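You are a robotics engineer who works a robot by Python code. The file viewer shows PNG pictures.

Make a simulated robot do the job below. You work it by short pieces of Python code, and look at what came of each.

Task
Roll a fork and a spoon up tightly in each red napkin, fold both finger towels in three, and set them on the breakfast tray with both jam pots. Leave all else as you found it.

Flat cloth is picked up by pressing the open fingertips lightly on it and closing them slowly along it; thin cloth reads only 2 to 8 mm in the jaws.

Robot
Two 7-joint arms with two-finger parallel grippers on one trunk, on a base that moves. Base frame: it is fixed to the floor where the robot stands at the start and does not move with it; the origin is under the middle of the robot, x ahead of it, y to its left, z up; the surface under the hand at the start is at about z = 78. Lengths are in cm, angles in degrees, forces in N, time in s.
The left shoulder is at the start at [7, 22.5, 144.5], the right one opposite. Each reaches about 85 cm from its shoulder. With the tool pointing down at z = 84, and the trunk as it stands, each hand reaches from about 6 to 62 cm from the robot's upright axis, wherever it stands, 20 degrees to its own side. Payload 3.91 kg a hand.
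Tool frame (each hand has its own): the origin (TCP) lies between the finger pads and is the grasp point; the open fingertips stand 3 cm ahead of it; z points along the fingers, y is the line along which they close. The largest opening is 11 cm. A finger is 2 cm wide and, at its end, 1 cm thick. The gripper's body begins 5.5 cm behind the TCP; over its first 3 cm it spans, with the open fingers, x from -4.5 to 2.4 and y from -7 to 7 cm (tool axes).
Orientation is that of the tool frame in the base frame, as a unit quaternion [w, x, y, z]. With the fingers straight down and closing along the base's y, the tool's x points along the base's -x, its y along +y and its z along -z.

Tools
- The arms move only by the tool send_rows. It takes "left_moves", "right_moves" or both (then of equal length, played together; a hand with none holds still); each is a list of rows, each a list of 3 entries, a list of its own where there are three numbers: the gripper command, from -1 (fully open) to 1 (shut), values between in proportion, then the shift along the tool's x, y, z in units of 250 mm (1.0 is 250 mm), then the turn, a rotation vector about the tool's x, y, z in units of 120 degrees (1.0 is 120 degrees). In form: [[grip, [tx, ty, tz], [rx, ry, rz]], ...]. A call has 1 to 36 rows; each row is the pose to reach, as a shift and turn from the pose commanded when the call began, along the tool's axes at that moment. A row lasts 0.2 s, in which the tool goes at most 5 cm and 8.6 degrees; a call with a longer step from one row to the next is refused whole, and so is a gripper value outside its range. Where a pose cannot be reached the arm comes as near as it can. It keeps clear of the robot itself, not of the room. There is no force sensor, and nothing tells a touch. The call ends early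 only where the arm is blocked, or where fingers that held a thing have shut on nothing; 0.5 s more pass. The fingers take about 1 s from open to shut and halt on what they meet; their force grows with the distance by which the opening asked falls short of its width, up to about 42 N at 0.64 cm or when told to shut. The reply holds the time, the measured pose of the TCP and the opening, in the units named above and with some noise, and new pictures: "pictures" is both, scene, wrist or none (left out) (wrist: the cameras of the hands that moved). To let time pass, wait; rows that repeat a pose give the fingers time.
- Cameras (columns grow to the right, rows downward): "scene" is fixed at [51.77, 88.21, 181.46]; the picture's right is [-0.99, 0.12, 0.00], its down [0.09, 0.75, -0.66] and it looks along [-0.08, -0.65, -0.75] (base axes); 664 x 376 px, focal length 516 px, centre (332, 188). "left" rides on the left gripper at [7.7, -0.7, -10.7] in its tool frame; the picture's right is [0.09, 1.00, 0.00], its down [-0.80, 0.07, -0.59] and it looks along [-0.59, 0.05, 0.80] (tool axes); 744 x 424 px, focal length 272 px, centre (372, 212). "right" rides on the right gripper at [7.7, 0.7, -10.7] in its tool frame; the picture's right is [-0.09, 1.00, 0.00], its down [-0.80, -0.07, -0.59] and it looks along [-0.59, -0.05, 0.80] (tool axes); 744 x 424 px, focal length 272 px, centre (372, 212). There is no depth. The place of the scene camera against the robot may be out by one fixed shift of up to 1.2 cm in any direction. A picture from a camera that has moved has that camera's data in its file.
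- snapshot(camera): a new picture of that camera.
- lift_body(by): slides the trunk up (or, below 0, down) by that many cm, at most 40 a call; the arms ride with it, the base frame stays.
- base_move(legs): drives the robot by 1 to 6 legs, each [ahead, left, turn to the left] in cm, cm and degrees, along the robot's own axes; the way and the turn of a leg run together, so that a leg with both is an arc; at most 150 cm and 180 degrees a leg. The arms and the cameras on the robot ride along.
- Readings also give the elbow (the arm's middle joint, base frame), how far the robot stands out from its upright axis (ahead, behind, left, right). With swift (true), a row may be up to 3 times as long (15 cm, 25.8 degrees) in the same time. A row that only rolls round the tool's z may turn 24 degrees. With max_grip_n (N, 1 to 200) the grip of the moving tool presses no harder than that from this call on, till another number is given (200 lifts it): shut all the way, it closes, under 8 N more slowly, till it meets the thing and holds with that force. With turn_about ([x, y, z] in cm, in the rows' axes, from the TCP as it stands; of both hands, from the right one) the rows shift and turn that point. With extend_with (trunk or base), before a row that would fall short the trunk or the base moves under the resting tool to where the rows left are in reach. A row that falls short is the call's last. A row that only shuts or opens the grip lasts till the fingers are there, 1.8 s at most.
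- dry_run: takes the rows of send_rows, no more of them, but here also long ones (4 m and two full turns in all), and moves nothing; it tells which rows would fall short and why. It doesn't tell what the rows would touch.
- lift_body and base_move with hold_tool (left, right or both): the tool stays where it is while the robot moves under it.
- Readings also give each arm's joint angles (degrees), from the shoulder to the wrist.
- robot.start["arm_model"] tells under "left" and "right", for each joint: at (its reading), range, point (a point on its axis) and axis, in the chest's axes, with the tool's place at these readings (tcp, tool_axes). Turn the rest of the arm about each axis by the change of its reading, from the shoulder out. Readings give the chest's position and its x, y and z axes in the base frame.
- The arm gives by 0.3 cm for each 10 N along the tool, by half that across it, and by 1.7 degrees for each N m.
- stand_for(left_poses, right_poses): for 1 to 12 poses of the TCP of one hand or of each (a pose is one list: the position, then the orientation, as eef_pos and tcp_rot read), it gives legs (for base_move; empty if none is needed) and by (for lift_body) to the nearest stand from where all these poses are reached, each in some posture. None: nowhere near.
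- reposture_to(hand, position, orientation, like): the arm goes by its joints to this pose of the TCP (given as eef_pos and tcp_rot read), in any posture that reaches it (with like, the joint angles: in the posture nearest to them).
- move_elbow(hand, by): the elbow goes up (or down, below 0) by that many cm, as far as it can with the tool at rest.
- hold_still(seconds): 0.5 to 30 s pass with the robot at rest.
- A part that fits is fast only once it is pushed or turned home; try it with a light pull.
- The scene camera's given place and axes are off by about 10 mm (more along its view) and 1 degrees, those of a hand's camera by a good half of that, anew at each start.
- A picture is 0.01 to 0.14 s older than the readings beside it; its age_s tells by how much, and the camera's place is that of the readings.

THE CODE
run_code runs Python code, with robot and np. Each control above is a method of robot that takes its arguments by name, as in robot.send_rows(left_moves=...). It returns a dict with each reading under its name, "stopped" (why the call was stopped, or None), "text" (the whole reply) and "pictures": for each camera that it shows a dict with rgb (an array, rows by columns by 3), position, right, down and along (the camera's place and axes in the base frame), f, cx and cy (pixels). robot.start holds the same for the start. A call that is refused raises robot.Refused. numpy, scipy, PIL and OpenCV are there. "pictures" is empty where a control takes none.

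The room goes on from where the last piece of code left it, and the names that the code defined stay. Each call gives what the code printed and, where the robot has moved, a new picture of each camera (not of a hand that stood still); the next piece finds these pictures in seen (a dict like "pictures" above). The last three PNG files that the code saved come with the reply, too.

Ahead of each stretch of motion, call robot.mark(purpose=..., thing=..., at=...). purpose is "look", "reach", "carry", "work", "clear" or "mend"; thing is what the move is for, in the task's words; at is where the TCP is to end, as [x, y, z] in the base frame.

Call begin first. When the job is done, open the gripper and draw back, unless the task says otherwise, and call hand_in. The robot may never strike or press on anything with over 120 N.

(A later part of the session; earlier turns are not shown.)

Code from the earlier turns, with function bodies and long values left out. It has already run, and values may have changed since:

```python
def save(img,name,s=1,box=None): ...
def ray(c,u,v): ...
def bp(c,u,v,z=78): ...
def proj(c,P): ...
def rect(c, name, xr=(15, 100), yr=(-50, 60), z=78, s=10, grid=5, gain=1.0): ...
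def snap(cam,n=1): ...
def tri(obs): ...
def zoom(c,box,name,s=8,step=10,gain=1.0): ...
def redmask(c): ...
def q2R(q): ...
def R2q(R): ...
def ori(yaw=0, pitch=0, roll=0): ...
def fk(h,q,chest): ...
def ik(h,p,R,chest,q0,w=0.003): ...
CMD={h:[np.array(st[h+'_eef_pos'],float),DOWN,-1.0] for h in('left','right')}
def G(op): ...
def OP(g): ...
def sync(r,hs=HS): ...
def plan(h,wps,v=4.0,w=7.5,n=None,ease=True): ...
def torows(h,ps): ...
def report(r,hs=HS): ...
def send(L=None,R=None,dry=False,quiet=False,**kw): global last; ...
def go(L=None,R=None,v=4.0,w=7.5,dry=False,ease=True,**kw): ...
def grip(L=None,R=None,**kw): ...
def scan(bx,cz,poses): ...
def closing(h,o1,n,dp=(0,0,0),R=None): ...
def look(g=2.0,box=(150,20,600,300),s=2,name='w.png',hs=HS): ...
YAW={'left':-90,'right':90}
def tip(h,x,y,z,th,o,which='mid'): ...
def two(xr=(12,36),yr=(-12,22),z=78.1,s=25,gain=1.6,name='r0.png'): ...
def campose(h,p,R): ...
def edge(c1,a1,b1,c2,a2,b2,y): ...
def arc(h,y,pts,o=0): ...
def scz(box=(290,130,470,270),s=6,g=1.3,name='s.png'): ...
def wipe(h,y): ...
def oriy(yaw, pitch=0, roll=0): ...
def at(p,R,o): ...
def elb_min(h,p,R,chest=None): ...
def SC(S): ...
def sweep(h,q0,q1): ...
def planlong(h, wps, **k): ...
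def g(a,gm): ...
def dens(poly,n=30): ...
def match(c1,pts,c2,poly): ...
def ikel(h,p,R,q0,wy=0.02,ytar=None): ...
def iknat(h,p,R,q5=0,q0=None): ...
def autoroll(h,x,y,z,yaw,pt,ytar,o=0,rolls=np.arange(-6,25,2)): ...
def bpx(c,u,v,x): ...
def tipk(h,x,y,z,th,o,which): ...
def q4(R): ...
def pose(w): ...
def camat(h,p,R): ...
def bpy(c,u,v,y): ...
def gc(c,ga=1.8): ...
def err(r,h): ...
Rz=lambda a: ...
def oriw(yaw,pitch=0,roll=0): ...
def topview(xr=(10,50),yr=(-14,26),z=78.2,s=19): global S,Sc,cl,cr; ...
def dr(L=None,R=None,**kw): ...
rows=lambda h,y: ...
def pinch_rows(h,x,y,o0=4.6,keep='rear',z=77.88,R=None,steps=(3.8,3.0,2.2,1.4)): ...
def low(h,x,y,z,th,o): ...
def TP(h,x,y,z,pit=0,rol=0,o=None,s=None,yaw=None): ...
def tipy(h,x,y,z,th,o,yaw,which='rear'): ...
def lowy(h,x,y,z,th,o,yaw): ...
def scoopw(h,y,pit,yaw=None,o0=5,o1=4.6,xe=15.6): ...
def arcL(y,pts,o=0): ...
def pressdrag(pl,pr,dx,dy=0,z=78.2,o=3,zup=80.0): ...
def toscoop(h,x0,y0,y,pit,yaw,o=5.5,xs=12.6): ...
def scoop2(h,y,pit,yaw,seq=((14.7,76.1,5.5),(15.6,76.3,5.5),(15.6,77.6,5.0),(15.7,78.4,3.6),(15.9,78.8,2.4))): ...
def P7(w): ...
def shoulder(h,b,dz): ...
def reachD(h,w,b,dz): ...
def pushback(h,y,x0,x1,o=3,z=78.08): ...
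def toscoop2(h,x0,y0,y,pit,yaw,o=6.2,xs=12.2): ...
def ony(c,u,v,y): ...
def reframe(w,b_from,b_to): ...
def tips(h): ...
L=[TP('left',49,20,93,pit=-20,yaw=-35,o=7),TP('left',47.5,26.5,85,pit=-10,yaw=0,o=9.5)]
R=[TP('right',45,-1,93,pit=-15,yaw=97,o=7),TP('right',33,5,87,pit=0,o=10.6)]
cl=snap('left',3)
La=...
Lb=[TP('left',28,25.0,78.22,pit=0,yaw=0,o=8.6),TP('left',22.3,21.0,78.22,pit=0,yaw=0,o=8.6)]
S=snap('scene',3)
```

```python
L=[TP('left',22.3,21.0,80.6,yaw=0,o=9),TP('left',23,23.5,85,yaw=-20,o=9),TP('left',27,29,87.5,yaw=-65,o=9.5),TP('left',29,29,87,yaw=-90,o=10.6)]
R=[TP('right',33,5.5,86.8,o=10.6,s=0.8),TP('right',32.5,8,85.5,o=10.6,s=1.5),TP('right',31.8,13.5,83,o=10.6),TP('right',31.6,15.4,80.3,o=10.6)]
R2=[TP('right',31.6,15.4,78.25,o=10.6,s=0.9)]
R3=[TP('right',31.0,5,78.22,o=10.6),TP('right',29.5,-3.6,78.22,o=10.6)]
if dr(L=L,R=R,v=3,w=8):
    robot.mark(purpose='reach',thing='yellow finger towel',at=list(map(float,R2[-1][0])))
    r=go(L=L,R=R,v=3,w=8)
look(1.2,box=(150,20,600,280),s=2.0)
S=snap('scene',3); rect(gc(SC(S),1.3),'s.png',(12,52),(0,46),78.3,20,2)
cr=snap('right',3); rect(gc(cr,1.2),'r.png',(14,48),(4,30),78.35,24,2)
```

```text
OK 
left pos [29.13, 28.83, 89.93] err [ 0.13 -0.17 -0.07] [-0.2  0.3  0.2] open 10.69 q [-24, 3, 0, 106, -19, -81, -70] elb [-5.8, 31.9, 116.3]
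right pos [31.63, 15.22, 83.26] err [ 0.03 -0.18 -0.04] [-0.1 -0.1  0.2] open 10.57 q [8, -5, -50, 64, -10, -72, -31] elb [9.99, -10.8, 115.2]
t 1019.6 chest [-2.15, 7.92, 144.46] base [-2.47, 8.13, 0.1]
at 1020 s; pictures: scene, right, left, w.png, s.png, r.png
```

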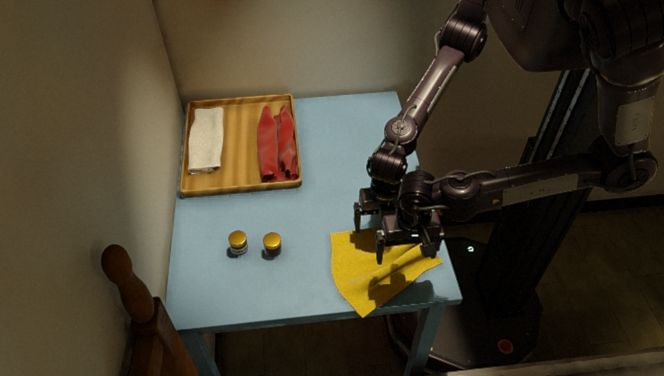

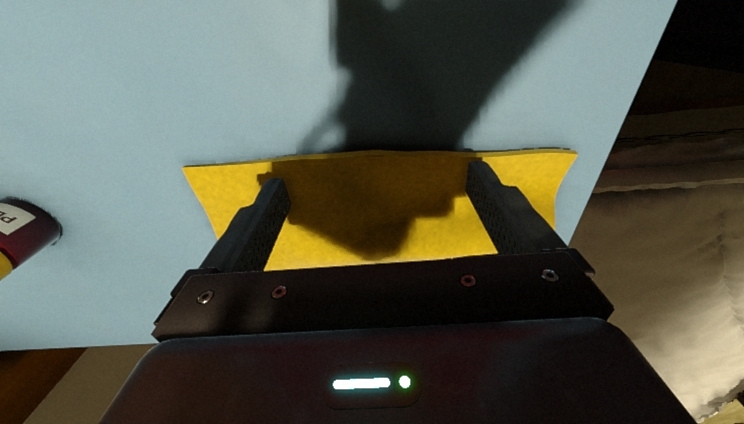

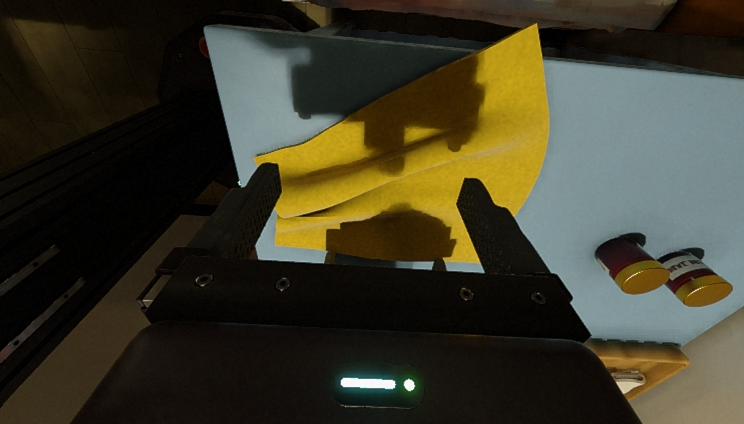

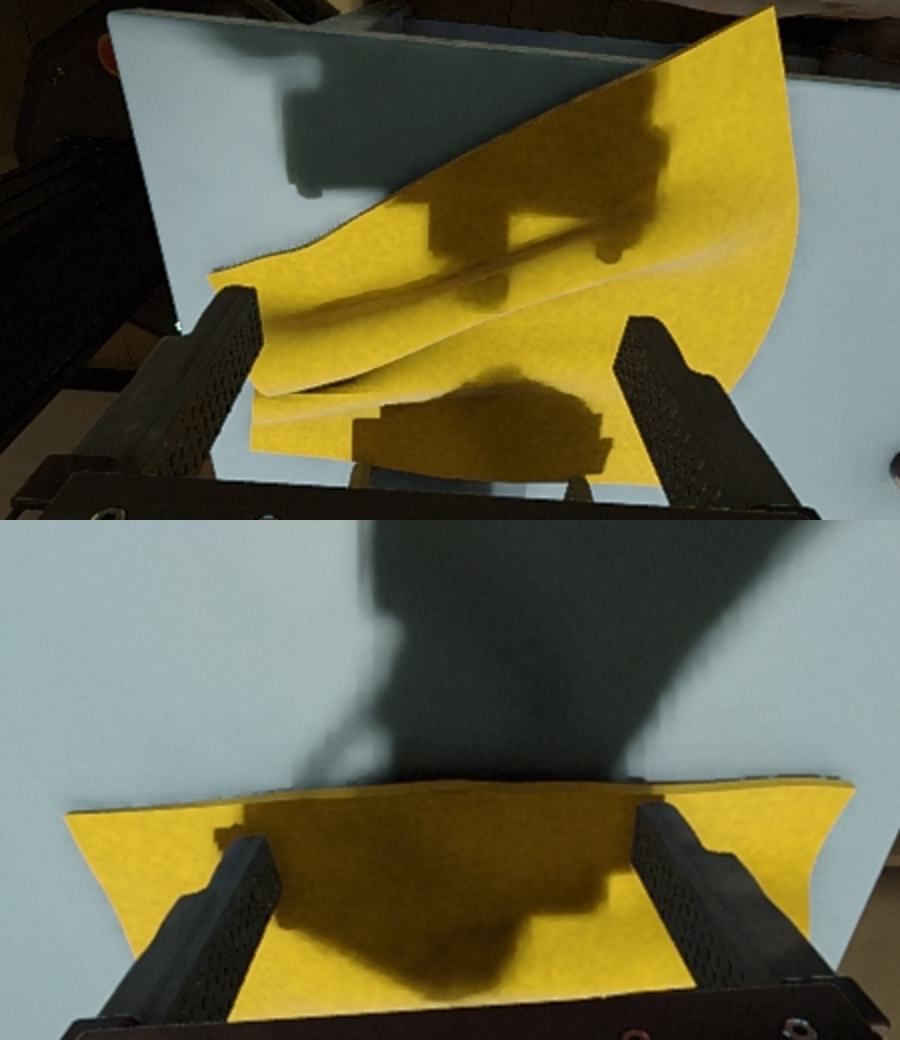

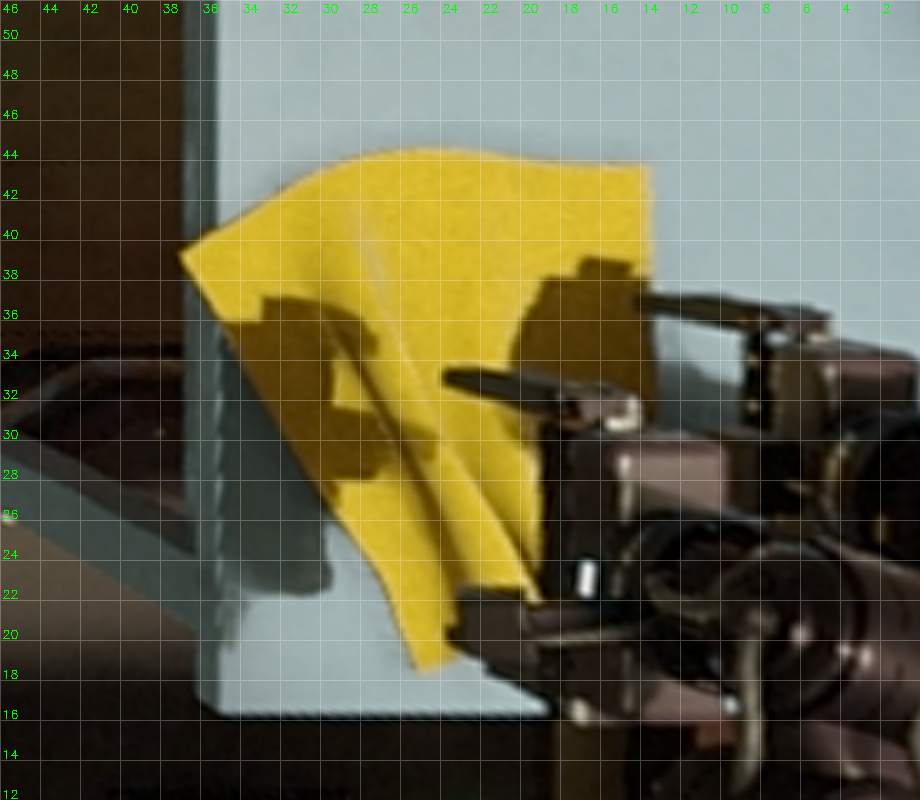

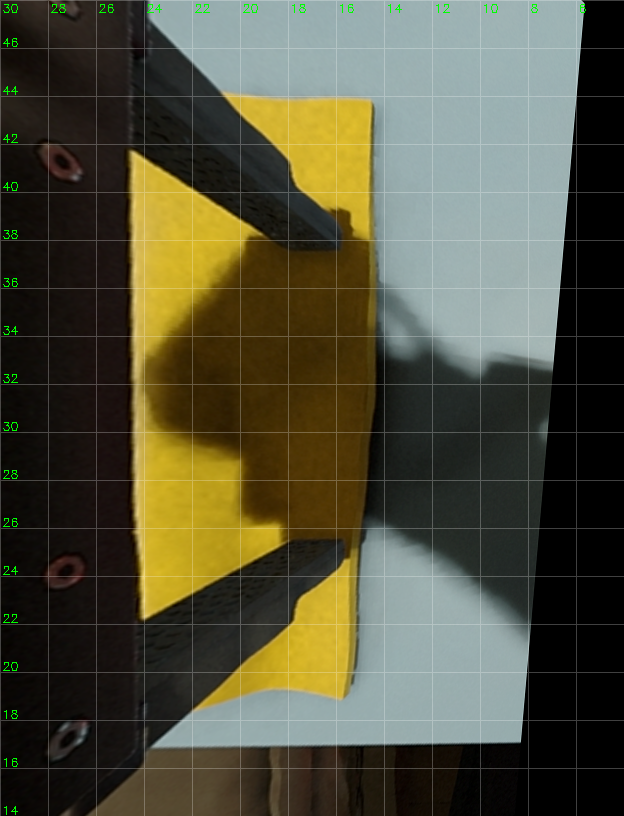

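```python
R2=[TP('right',31.4,16.1,79.3,o=10.6),TP('right',31.4,16.1,78.25,o=10.6,s=0.9)]
R3=[TP('right',31.2,7,78.22,o=10.6),TP('right',30.6,-3.0,78.22,o=10.6)]
L3=[TP('left',29.5,24,86,o=10.6),TP('left',30,17,84,o=10.6)]
if dr(R=R2+R3,v=1.6):
    robot.mark(purpose='reach',thing='yellow finger towel',at=list(map(float,R2[-1][0])))
    r=go(R=R2,v=1.5,quiet=True); print(err(r,'right'))
    robot.mark(purpose='work',thing='yellow finger towel',at=list(map(float,R3[-1][0])))
    r=go(L=L3,R=R3,v=1.6)
topview((12,48),(-10,30),78.35,18)
```

```text
OK 
[ 0.1  -0.15  0.15]
left pos [30.12, 16.76, 86.92] err [ 0.12 -0.24 -0.08] [-0.1  0.2  0.2] open 10.69 q [-13, 8, -27, 94, -7, -79, -55] elb [-0.5, 33.7, 115.0]
right pos [30.77, -3.01, 81.39] err [ 0.17 -0.01  0.17] [ 0.2 -0.2  0.1] open 10.57 q [-5, 14, -30, 81, -24, -67, -35] elb [3.5, -21.0, 115.1]
t 1023.9 chest [-2.2, 7.84, 144.47] base [-2.47, 8.13, 0.1]
at 1024 s; pictures: scene, right, left, r.png, s.png
```

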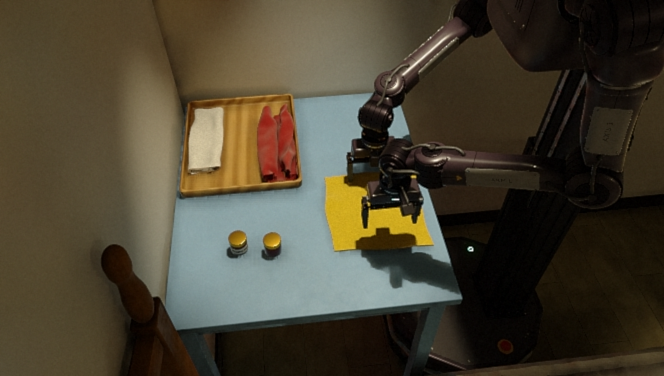

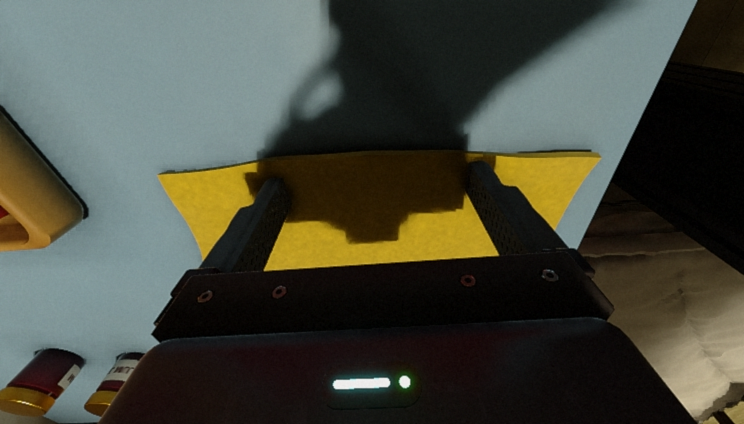

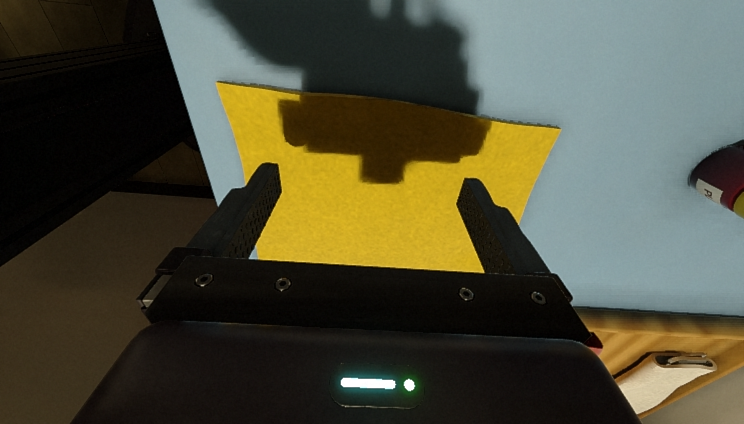

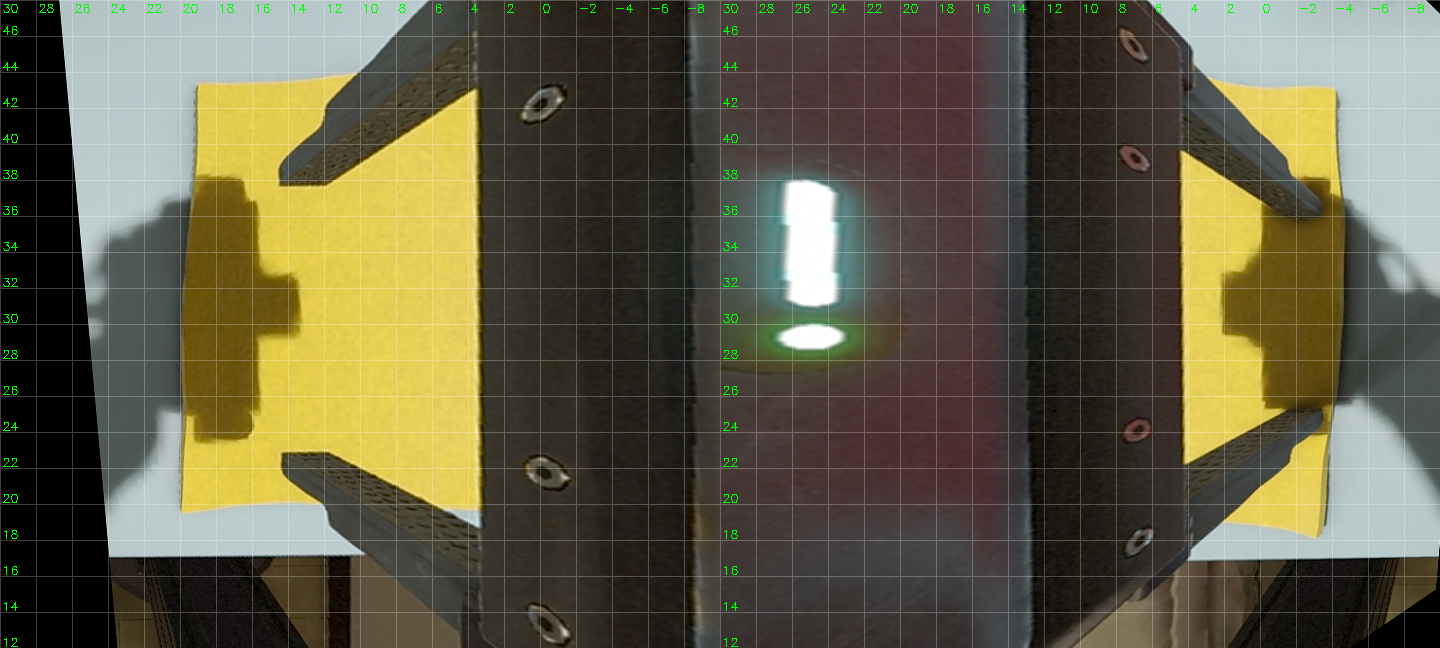

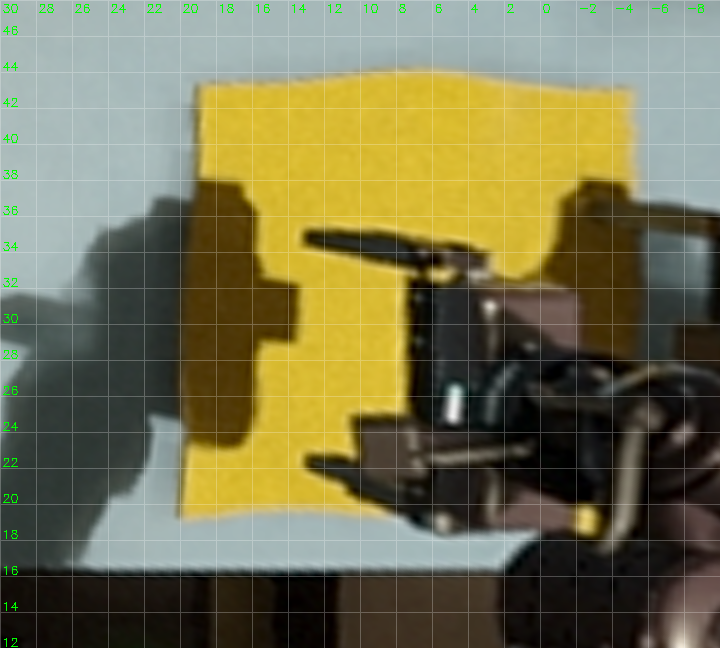

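```python
La=[TP('left',30.8,17,80,o=10.6),TP('left',31,17,78.22,o=10.6,s=0.9)]
Lb=[TP('left',25.2,16.4,78.22,o=10.6)]; Rb=[TP('right',25.8,-3.6,78.22,o=10.6)]
robot.mark(purpose='reach',thing='yellow finger towel',at=list(map(float,La[-1][0])))
r=go(L=La,v=2,quiet=True); print(err(r,'left'))
if dr(L=Lb,R=Rb):
    robot.mark(purpose='work',thing='yellow finger towel',at=list(map(float,Rb[-1][0])))
    r=go(L=Lb,R=Rb,v=1.3)
topview((10,42),(-10,26),78.2,20)
```

```text
[ 0.17 -0.31  0.19]
OK 
left pos [25.47, 16.03, 81.39] err [ 0.27 -0.37  0.17] [-0.2 -0.1  0.2] open 10.6 q [-15, 11, -33, 87, -2, -68, -54] elb [-1.6, 34.9, 115.4]
right pos [26.09, -3.75, 81.4] err [ 0.29 -0.15  0.18] [ 0.4 -0.1  0. ] open 10.57 q [-12, 18, -33, 88, -22, -66, -33] elb [0.4, -23.2, 116.0]
t 1027.3 chest [-2.26, 7.76, 144.47] base [-2.47, 8.13, 0.1]
at 1027 s; pictures: scene, right, left, r.png, s.png
```

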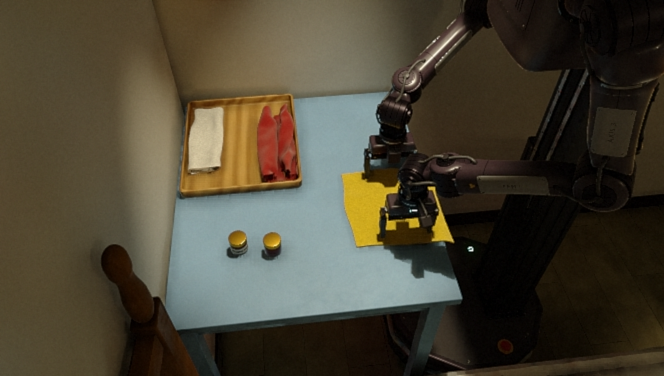

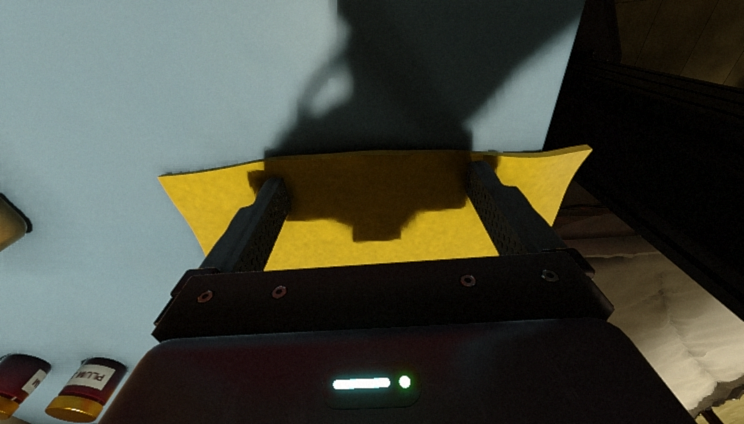

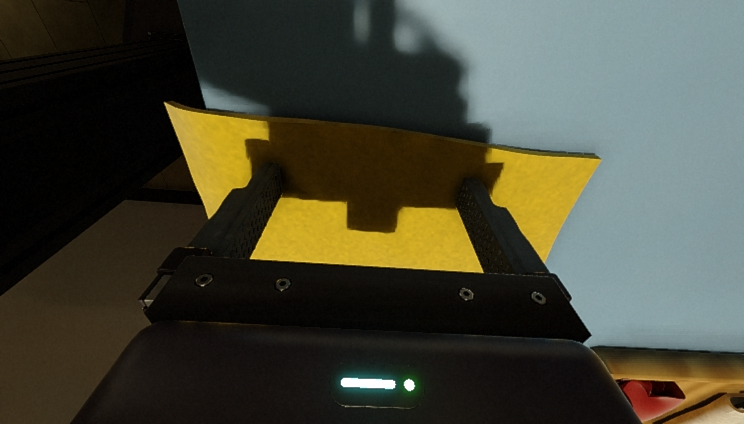

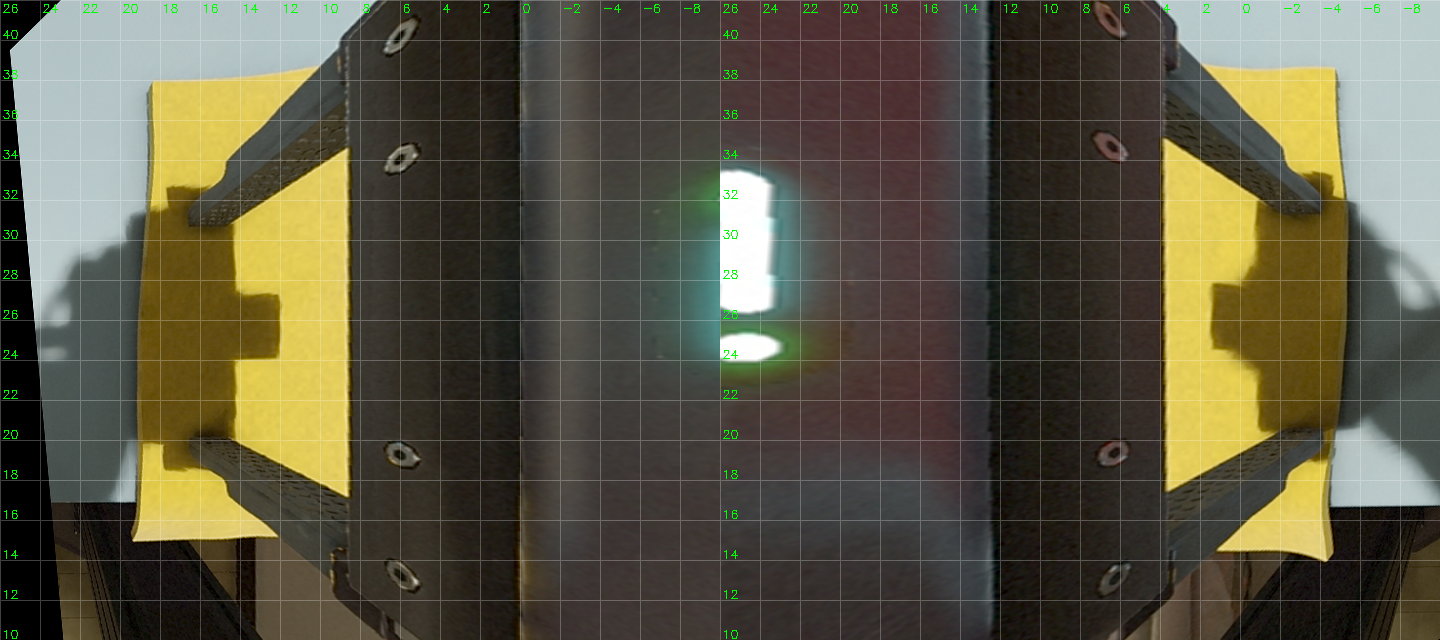

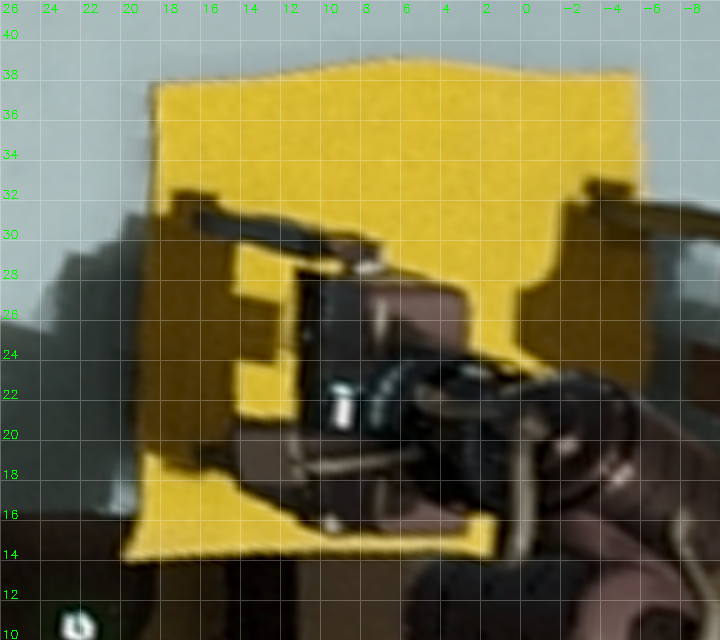

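```python
CMD['left'][0]=CMD['left'][0]+np.array([0.12,-0.22,-0.03]); CMD['right'][0]=CMD['right'][0]+np.array([0.1,-0.15,-0.03])
L=[TP('left',24.8,16.2,78.2,o=10.6)]; R=[TP('right',25.45,-3.75,78.2,o=10.6)]
def toscoop3(h,x0,y0,y,pit,yaw,o=4.4,xs=12.7):
    Y=YAW[h]
    f=lambda x,yy,z,p,oo,yw,wh: tipy(h,x,yy,z,p,oo,yw,wh)
    return [f(x0,y0,80.2,0,10.6,Y,'mid'),f(x0-2.5,y0+(y-y0)*0.3,82.8,-13,7.5,Y+(yaw-Y)*0.4,'mid'),f(xs+1.8,y,82.3,pit+8,5.2,yaw,'rear'),f(xs-0.4,y,79.6,pit,o,yaw,'rear'),f(xs,y,76.2,pit,o,yaw,'rear')]
L2=toscoop3('left',24.8,16.2,16.3,-42,-80); R2=toscoop3('right',25.45,-3.75,-1.9,-45,90)
if dr(L=L+L2,R=R+R2,v=2.6,w=7):
    robot.mark(purpose='work',thing='yellow finger towel',at=list(map(float,R[-1][0])))
    r=go(L=L,R=R,v=1.0,quiet=True)
    robot.mark(purpose='reach',thing='yellow finger towel',at=list(map(float,R2[-1][0])))
    r=go(L=L2,R=R2,v=2.6,w=7)
look(1.3,box=(230,60,530,300),s=2.4)
c=scz((330,140,490,270),6)
```

```text
OK 
left pos [12.23, 16.58, 79.92] err [-0.07 -0.1   0.04] [-0.   0.2 -0.1] open 5.51 q [-6, 22, -102, 71, 70, -34, -29] elb [1.1, 39.6, 116.1]
right pos [12.07, -2.0, 79.88] err [-0.06 -0.1   0.  ] [ 0.2 -0.   0.1] open 5.35 q [-11, 22, -96, 69, 70, -26, -40] elb [-1.0, -24.0, 116.5]
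t 1031.8 chest [-2.41, 7.8, 144.49] base [-2.47, 8.13, 0.1]
at 1032 s; pictures: scene, right, left, w.png, s.png
```

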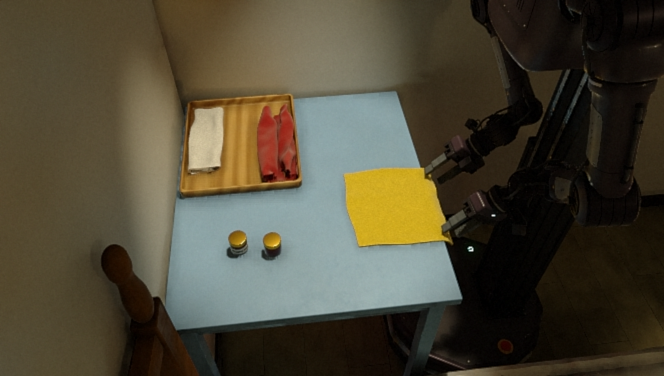

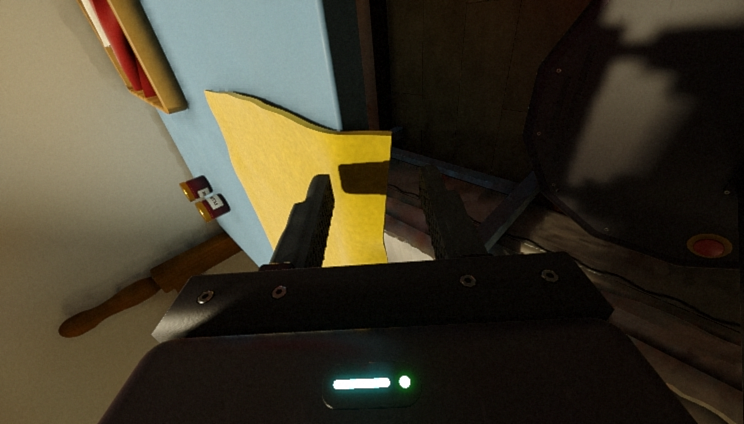

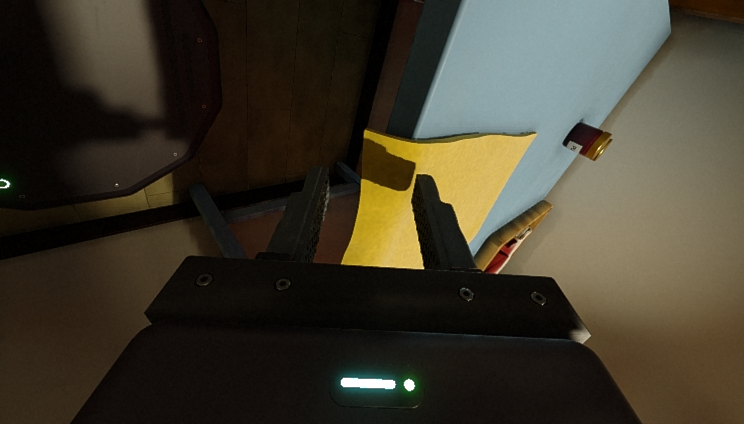

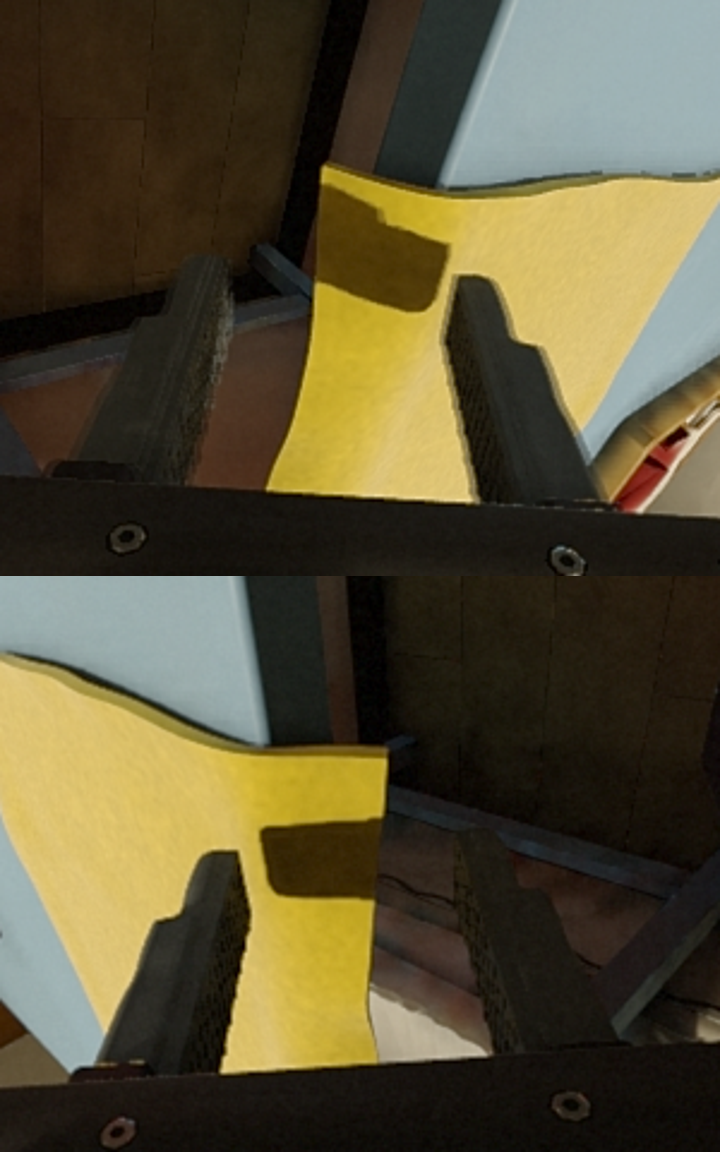

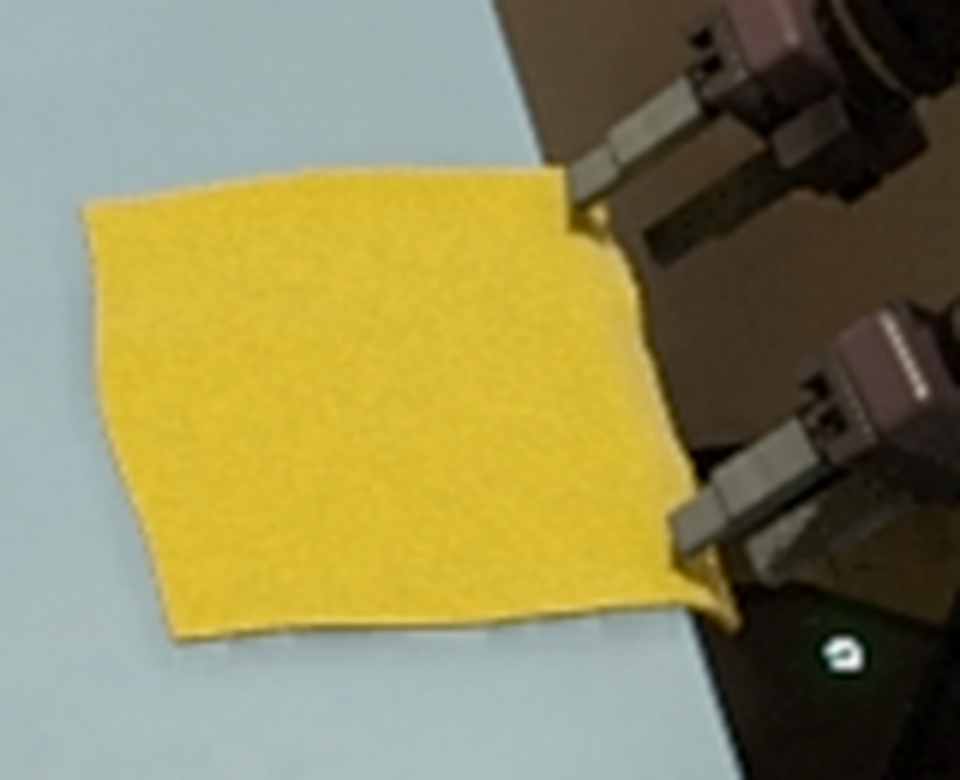

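```python
cl=snap('left',2); cr=snap('right',2); S=snap('scene',3); Sc=SC(S)
print('corner L',tri([(cl,364.6,128.8),(Sc,453,244.7)]))
def hemrow(c,v,side):
    row=c['rgb'][v].astype(int); m=(row[:,0]-row[:,2]>60)&(row[:,0]>110)
    idx=np.where(m[300:450])[0]+300
    return idx.min() if side<0 else idx.max()
# hem points seen from both hands: intersect rays in the x-z plane
for vl,vr in ((255,250),(240,258)):
    ul=hemrow(cl,vl,-1); ur=hemrow(cr,vr,1); print(ul,ur,tri([(cl,ul,vl),(cr,ur,vr)]))
for c,u,v,ys in ((cr,391,131,(-4.3,-4.8)),(cl,364.6,128.8,(19.0,19.5))):
    print([ony(c,u,v,y) for y in ys])
```

```text
corner L (array([13.83946386, 19.16218203, 76.37187705]), [array([0., 0.]), array([0., 0.])])
344 385 (array([16.27797151,  7.05868948, 75.31246677]), [array([-0.3, -0.1]), array([-0.3,  0. ])])
350 387 (array([16.60176295,  8.52967939, 75.02530307]), [array([-1.9, -0.5]), array([-1.7,  0.2])])
[array([13.9, -4.3, 76.3]), array([13. , -4.8, 77.3])]
[array([14.2, 19. , 76. ]), array([13.2, 19.5, 77. ])]
at 1032 s; pictures: none, as the robot has not moved
```

```python
seq=((12.9,75.0,6.4),(15.5,74.7,6.4),(15.05,75.9,5.7),(14.8,77.0,4.7),(15.1,78.0,3.4),(15.7,78.7,2.2))
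L=scoop2('left',16.3,-42,-80,seq); R=scoop2('right',-1.9,-45,90,seq)
if dr(L=L,R=R,v=1.3):
    robot.mark(purpose='reach',thing='yellow finger towel',at=list(map(float,R[-1][0])))
    r=go(L=L,R=R,v=1.2,quiet=True)
    print(err(r,'left'),err(r,'right'),r['stopped'])
    r=grip(L=0,R=0,max_grip_n=15)
look(1.3,box=(270,80,480,280),s=2.8)
c=scz((330,140,490,270),6)
```

```text
OK 
[ 0.03235155  0.048987   -0.00429599] [-0.06649712 -0.15       -0.0191378 ] None
left pos [14.53, 16.47, 81.64] err [ 0.03 -0.02 -0.01] [-0.2  0.1 -0.2] open 0.29 q [-4, 24, -102, 77, 70, -36, -32] elb [2.4, 40.9, 116.5]
right pos [14.27, -2.03, 81.57] err [-0.09 -0.13 -0.03] [0.3 0.  0.2] open 0.32 q [-9, 25, -95, 76, 70, -28, -44] elb [-0.2, -25.5, 116.8]
t 1038.3 chest [-2.38, 7.78, 144.5] base [-2.47, 8.13, 0.1]
at 1038 s; pictures: scene, right, left, w.png, s.png
```

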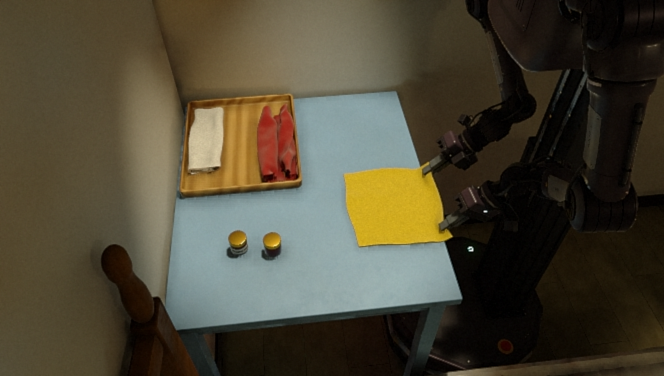

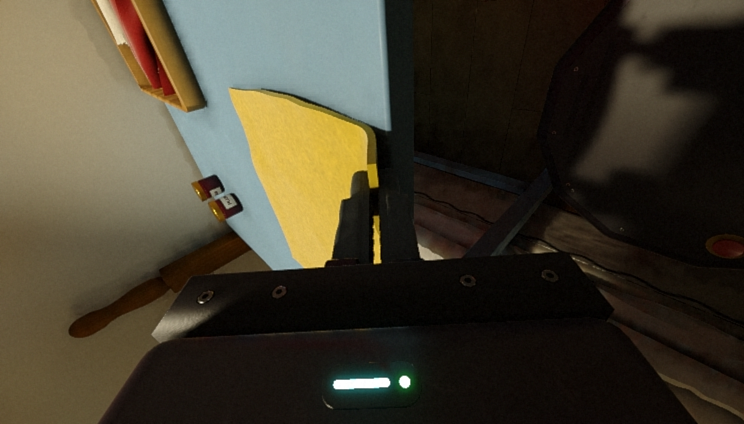

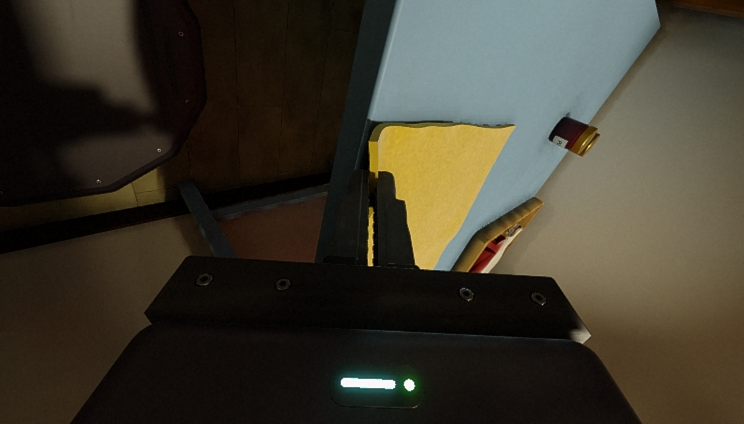

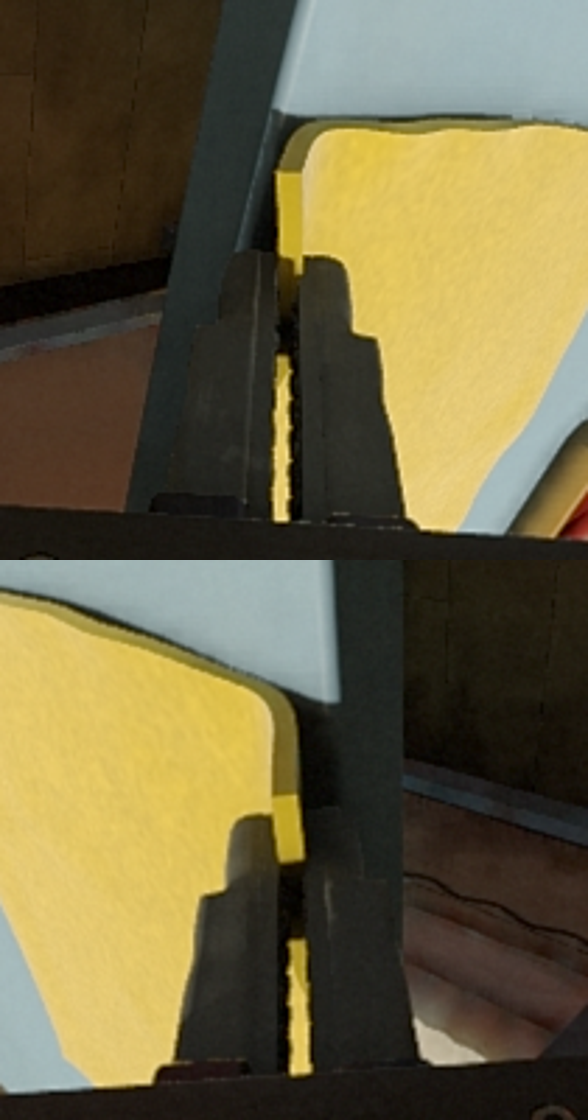

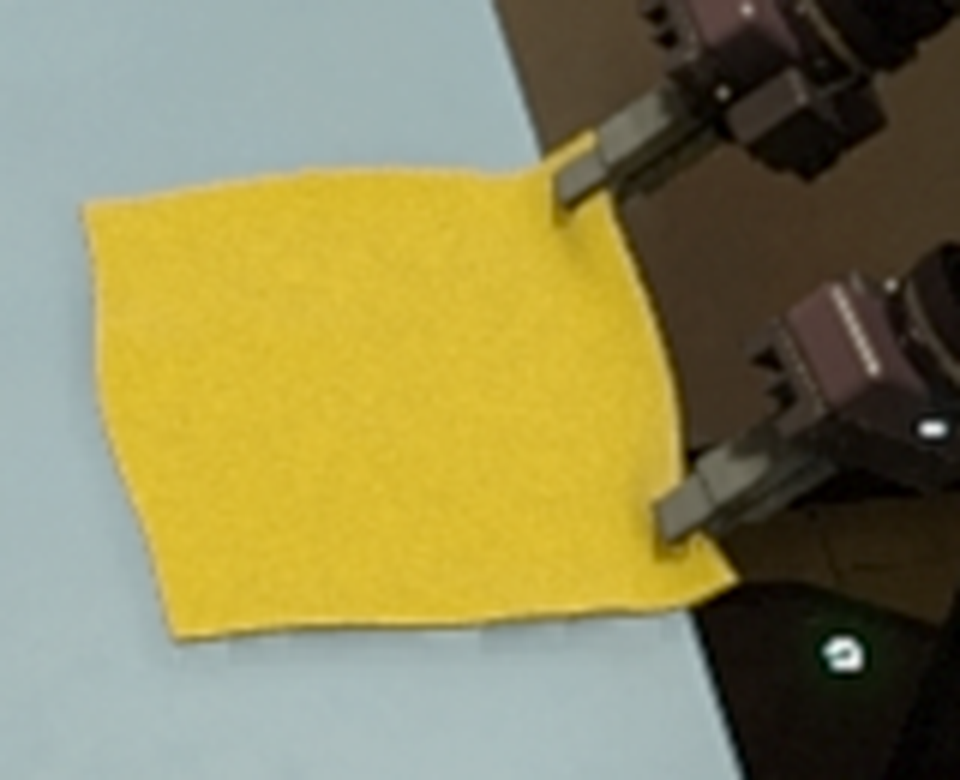

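```python
yl=tips('left')[1]; yr=-1.9; print(yl)
pts=[(16.9,80.8,-38,81),(18.0,82.4,-27,84),(20.0,83.5,-13,88),(22.5,83.6,0,90),(24.8,82.6,12,90),(26.3,81.0,21,90)]
L=[tipy('left',x,yl,z,p,0,-yw,'mid') for x,z,p,yw in pts]; R=[tip('right',x,yr,z,p,0) for x,z,p,yw in pts]
if dr(L=L,R=R,v=2,w=6):
    robot.mark(purpose='work',thing='yellow finger towel',at=list(map(float,R[-1][0])))
    r=go(L=L,R=R,v=2.0,w=6)
look(1.5,box=(260,60,520,260),s=3)
topview((14,42),(-10,24),78.6,22)
```

```text
16.49
OK 
left pos [27.56, 16.47, 83.73] err [ 0.18 -0.02 -0.07] [-0.   0.2 -0. ] open 0.27 q [-5, -4, -11, 75, -36, -91, -43] elb [3.79, 27.8, 114.6]
right pos [27.4, -2.01, 83.74] err [ 0.02 -0.11 -0.06] [0.4 0.1 0. ] open 0.32 q [-6, -4, -10, 76, -34, -92, -46] elb [3.1, -12.4, 114.6]
t 1041.5 chest [-2.08, 7.78, 144.51] base [-2.47, 8.13, 0.1]
at 1042 s; pictures: scene, right, left, w.png, r.png, s.png
```

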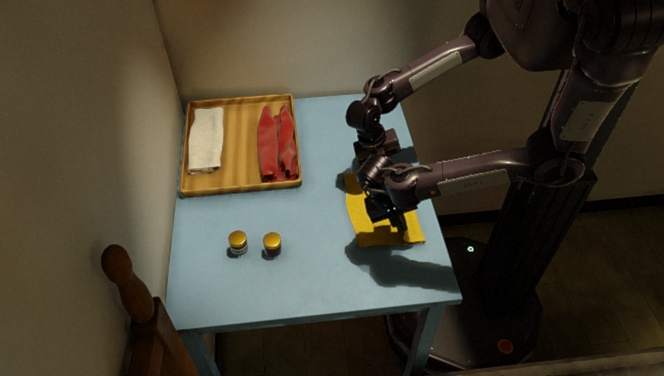

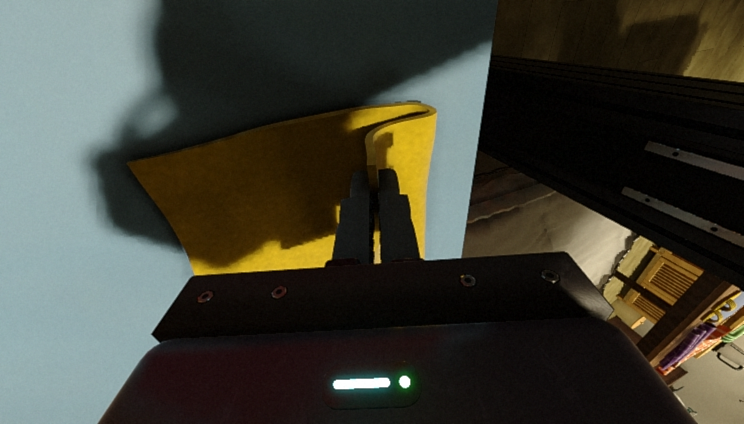

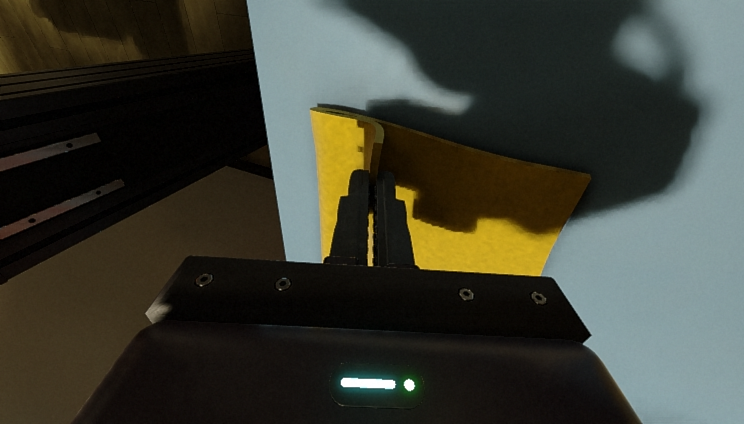

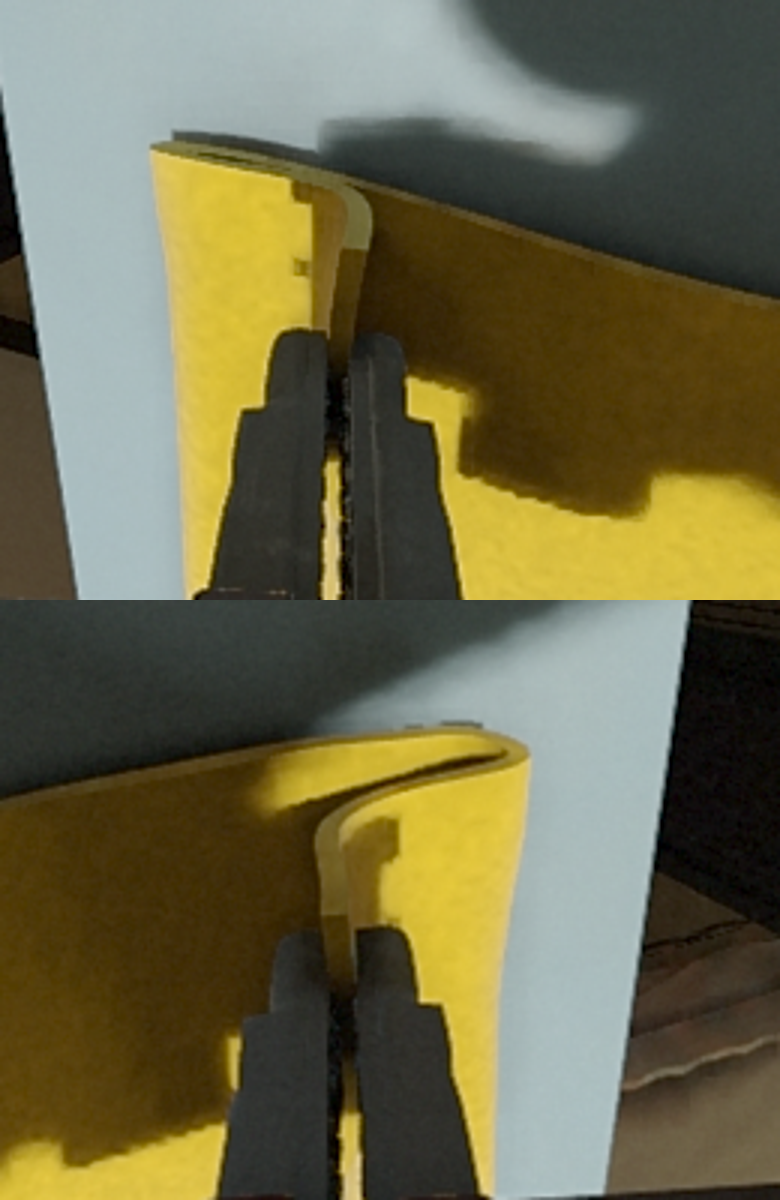

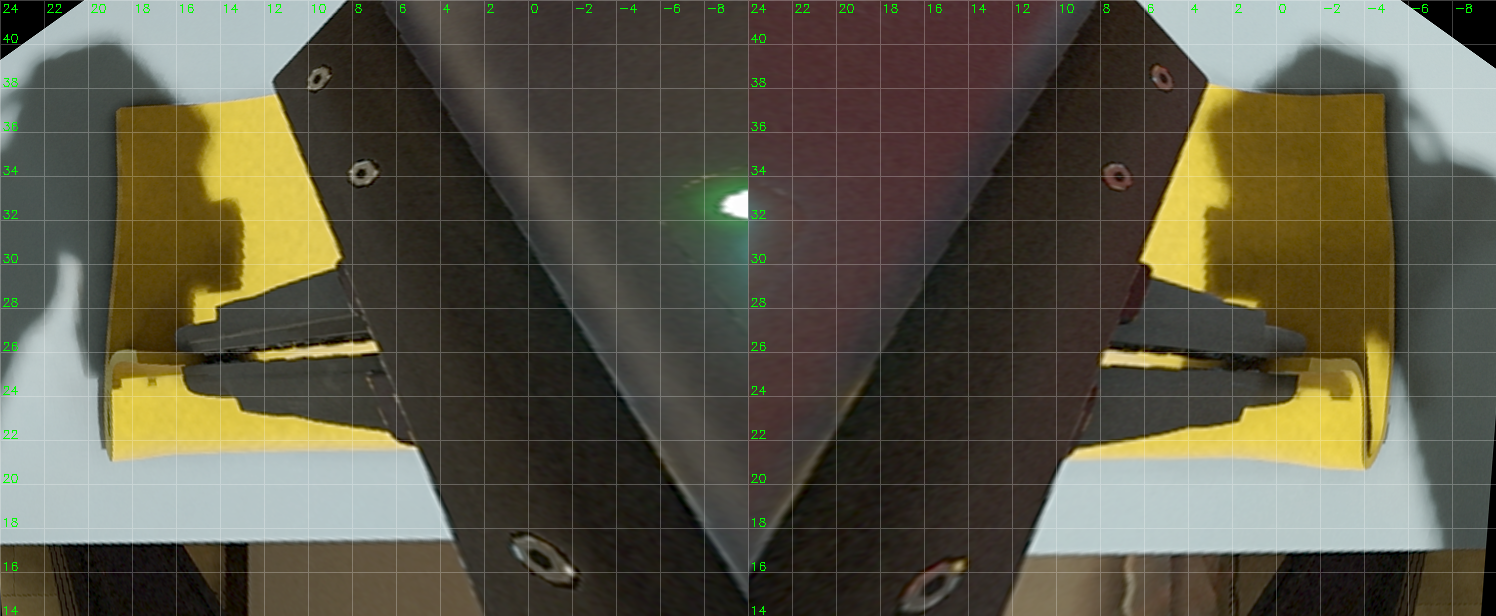

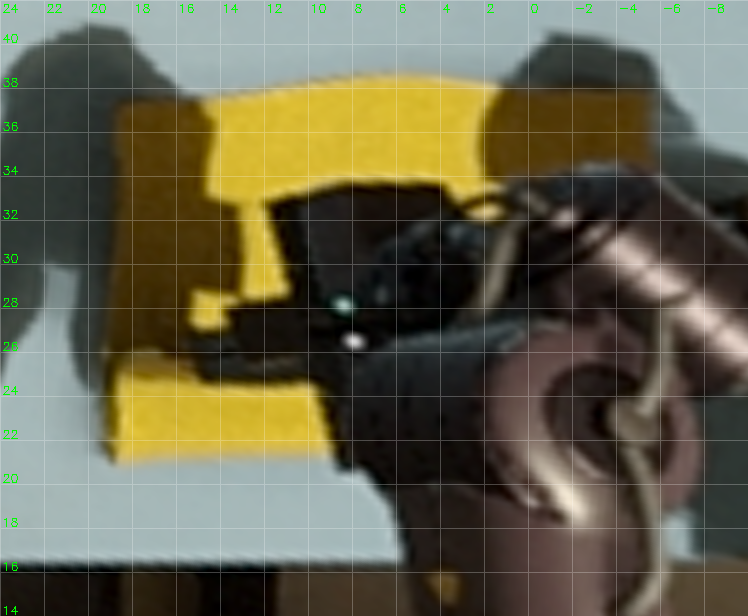

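```python
L=[tip('left',26.4,yl,80.8,21,0),tip('left',27.3,yl,81.3,18,5.0),tip('left',30.5,yl-0.5,82.0,8,4.0)]
R=[tip('right',27.1,yr,80.8,21,0),tip('right',27.9,yr,81.3,18,5.0),tip('right',30.5,yr+0.3,82.0,8,4.0)]
robot.mark(purpose='work',thing='yellow finger towel',at=list(map(float,R[0][0])))
r=go(L=L[:1],R=R[:1],v=1.5,quiet=True)
robot.mark(purpose='clear',thing='yellow finger towel',at=list(map(float,R[-1][0])))
r=grip(L=3.0,R=3.0,quiet=True)
r=go(L=L[1:],R=R[1:],v=1.5,w=6)
topview((14,42),(-10,24),78.6,22)
```

```text
left pos [30.87, 15.97, 84.96] err [-0.05 -0.02 -0.01] [-0.   0.3 -0.1] open 3.98 q [-5, 3, -21, 82, -32, -82, -38] elb [3.7, 31.4, 114.5]
right pos [30.94, -1.69, 84.92] err [ 0.02 -0.09 -0.05] [0.  0.3 0.1] open 4.01 q [-6, 4, -19, 83, -31, -82, -41] elb [3.1, -16.0, 114.5]
t 1045.3 chest [-2.13, 7.78, 144.51] base [-2.47, 8.13, 0.1]
at 1045 s; pictures: scene, right, left, r.png, s.png
```

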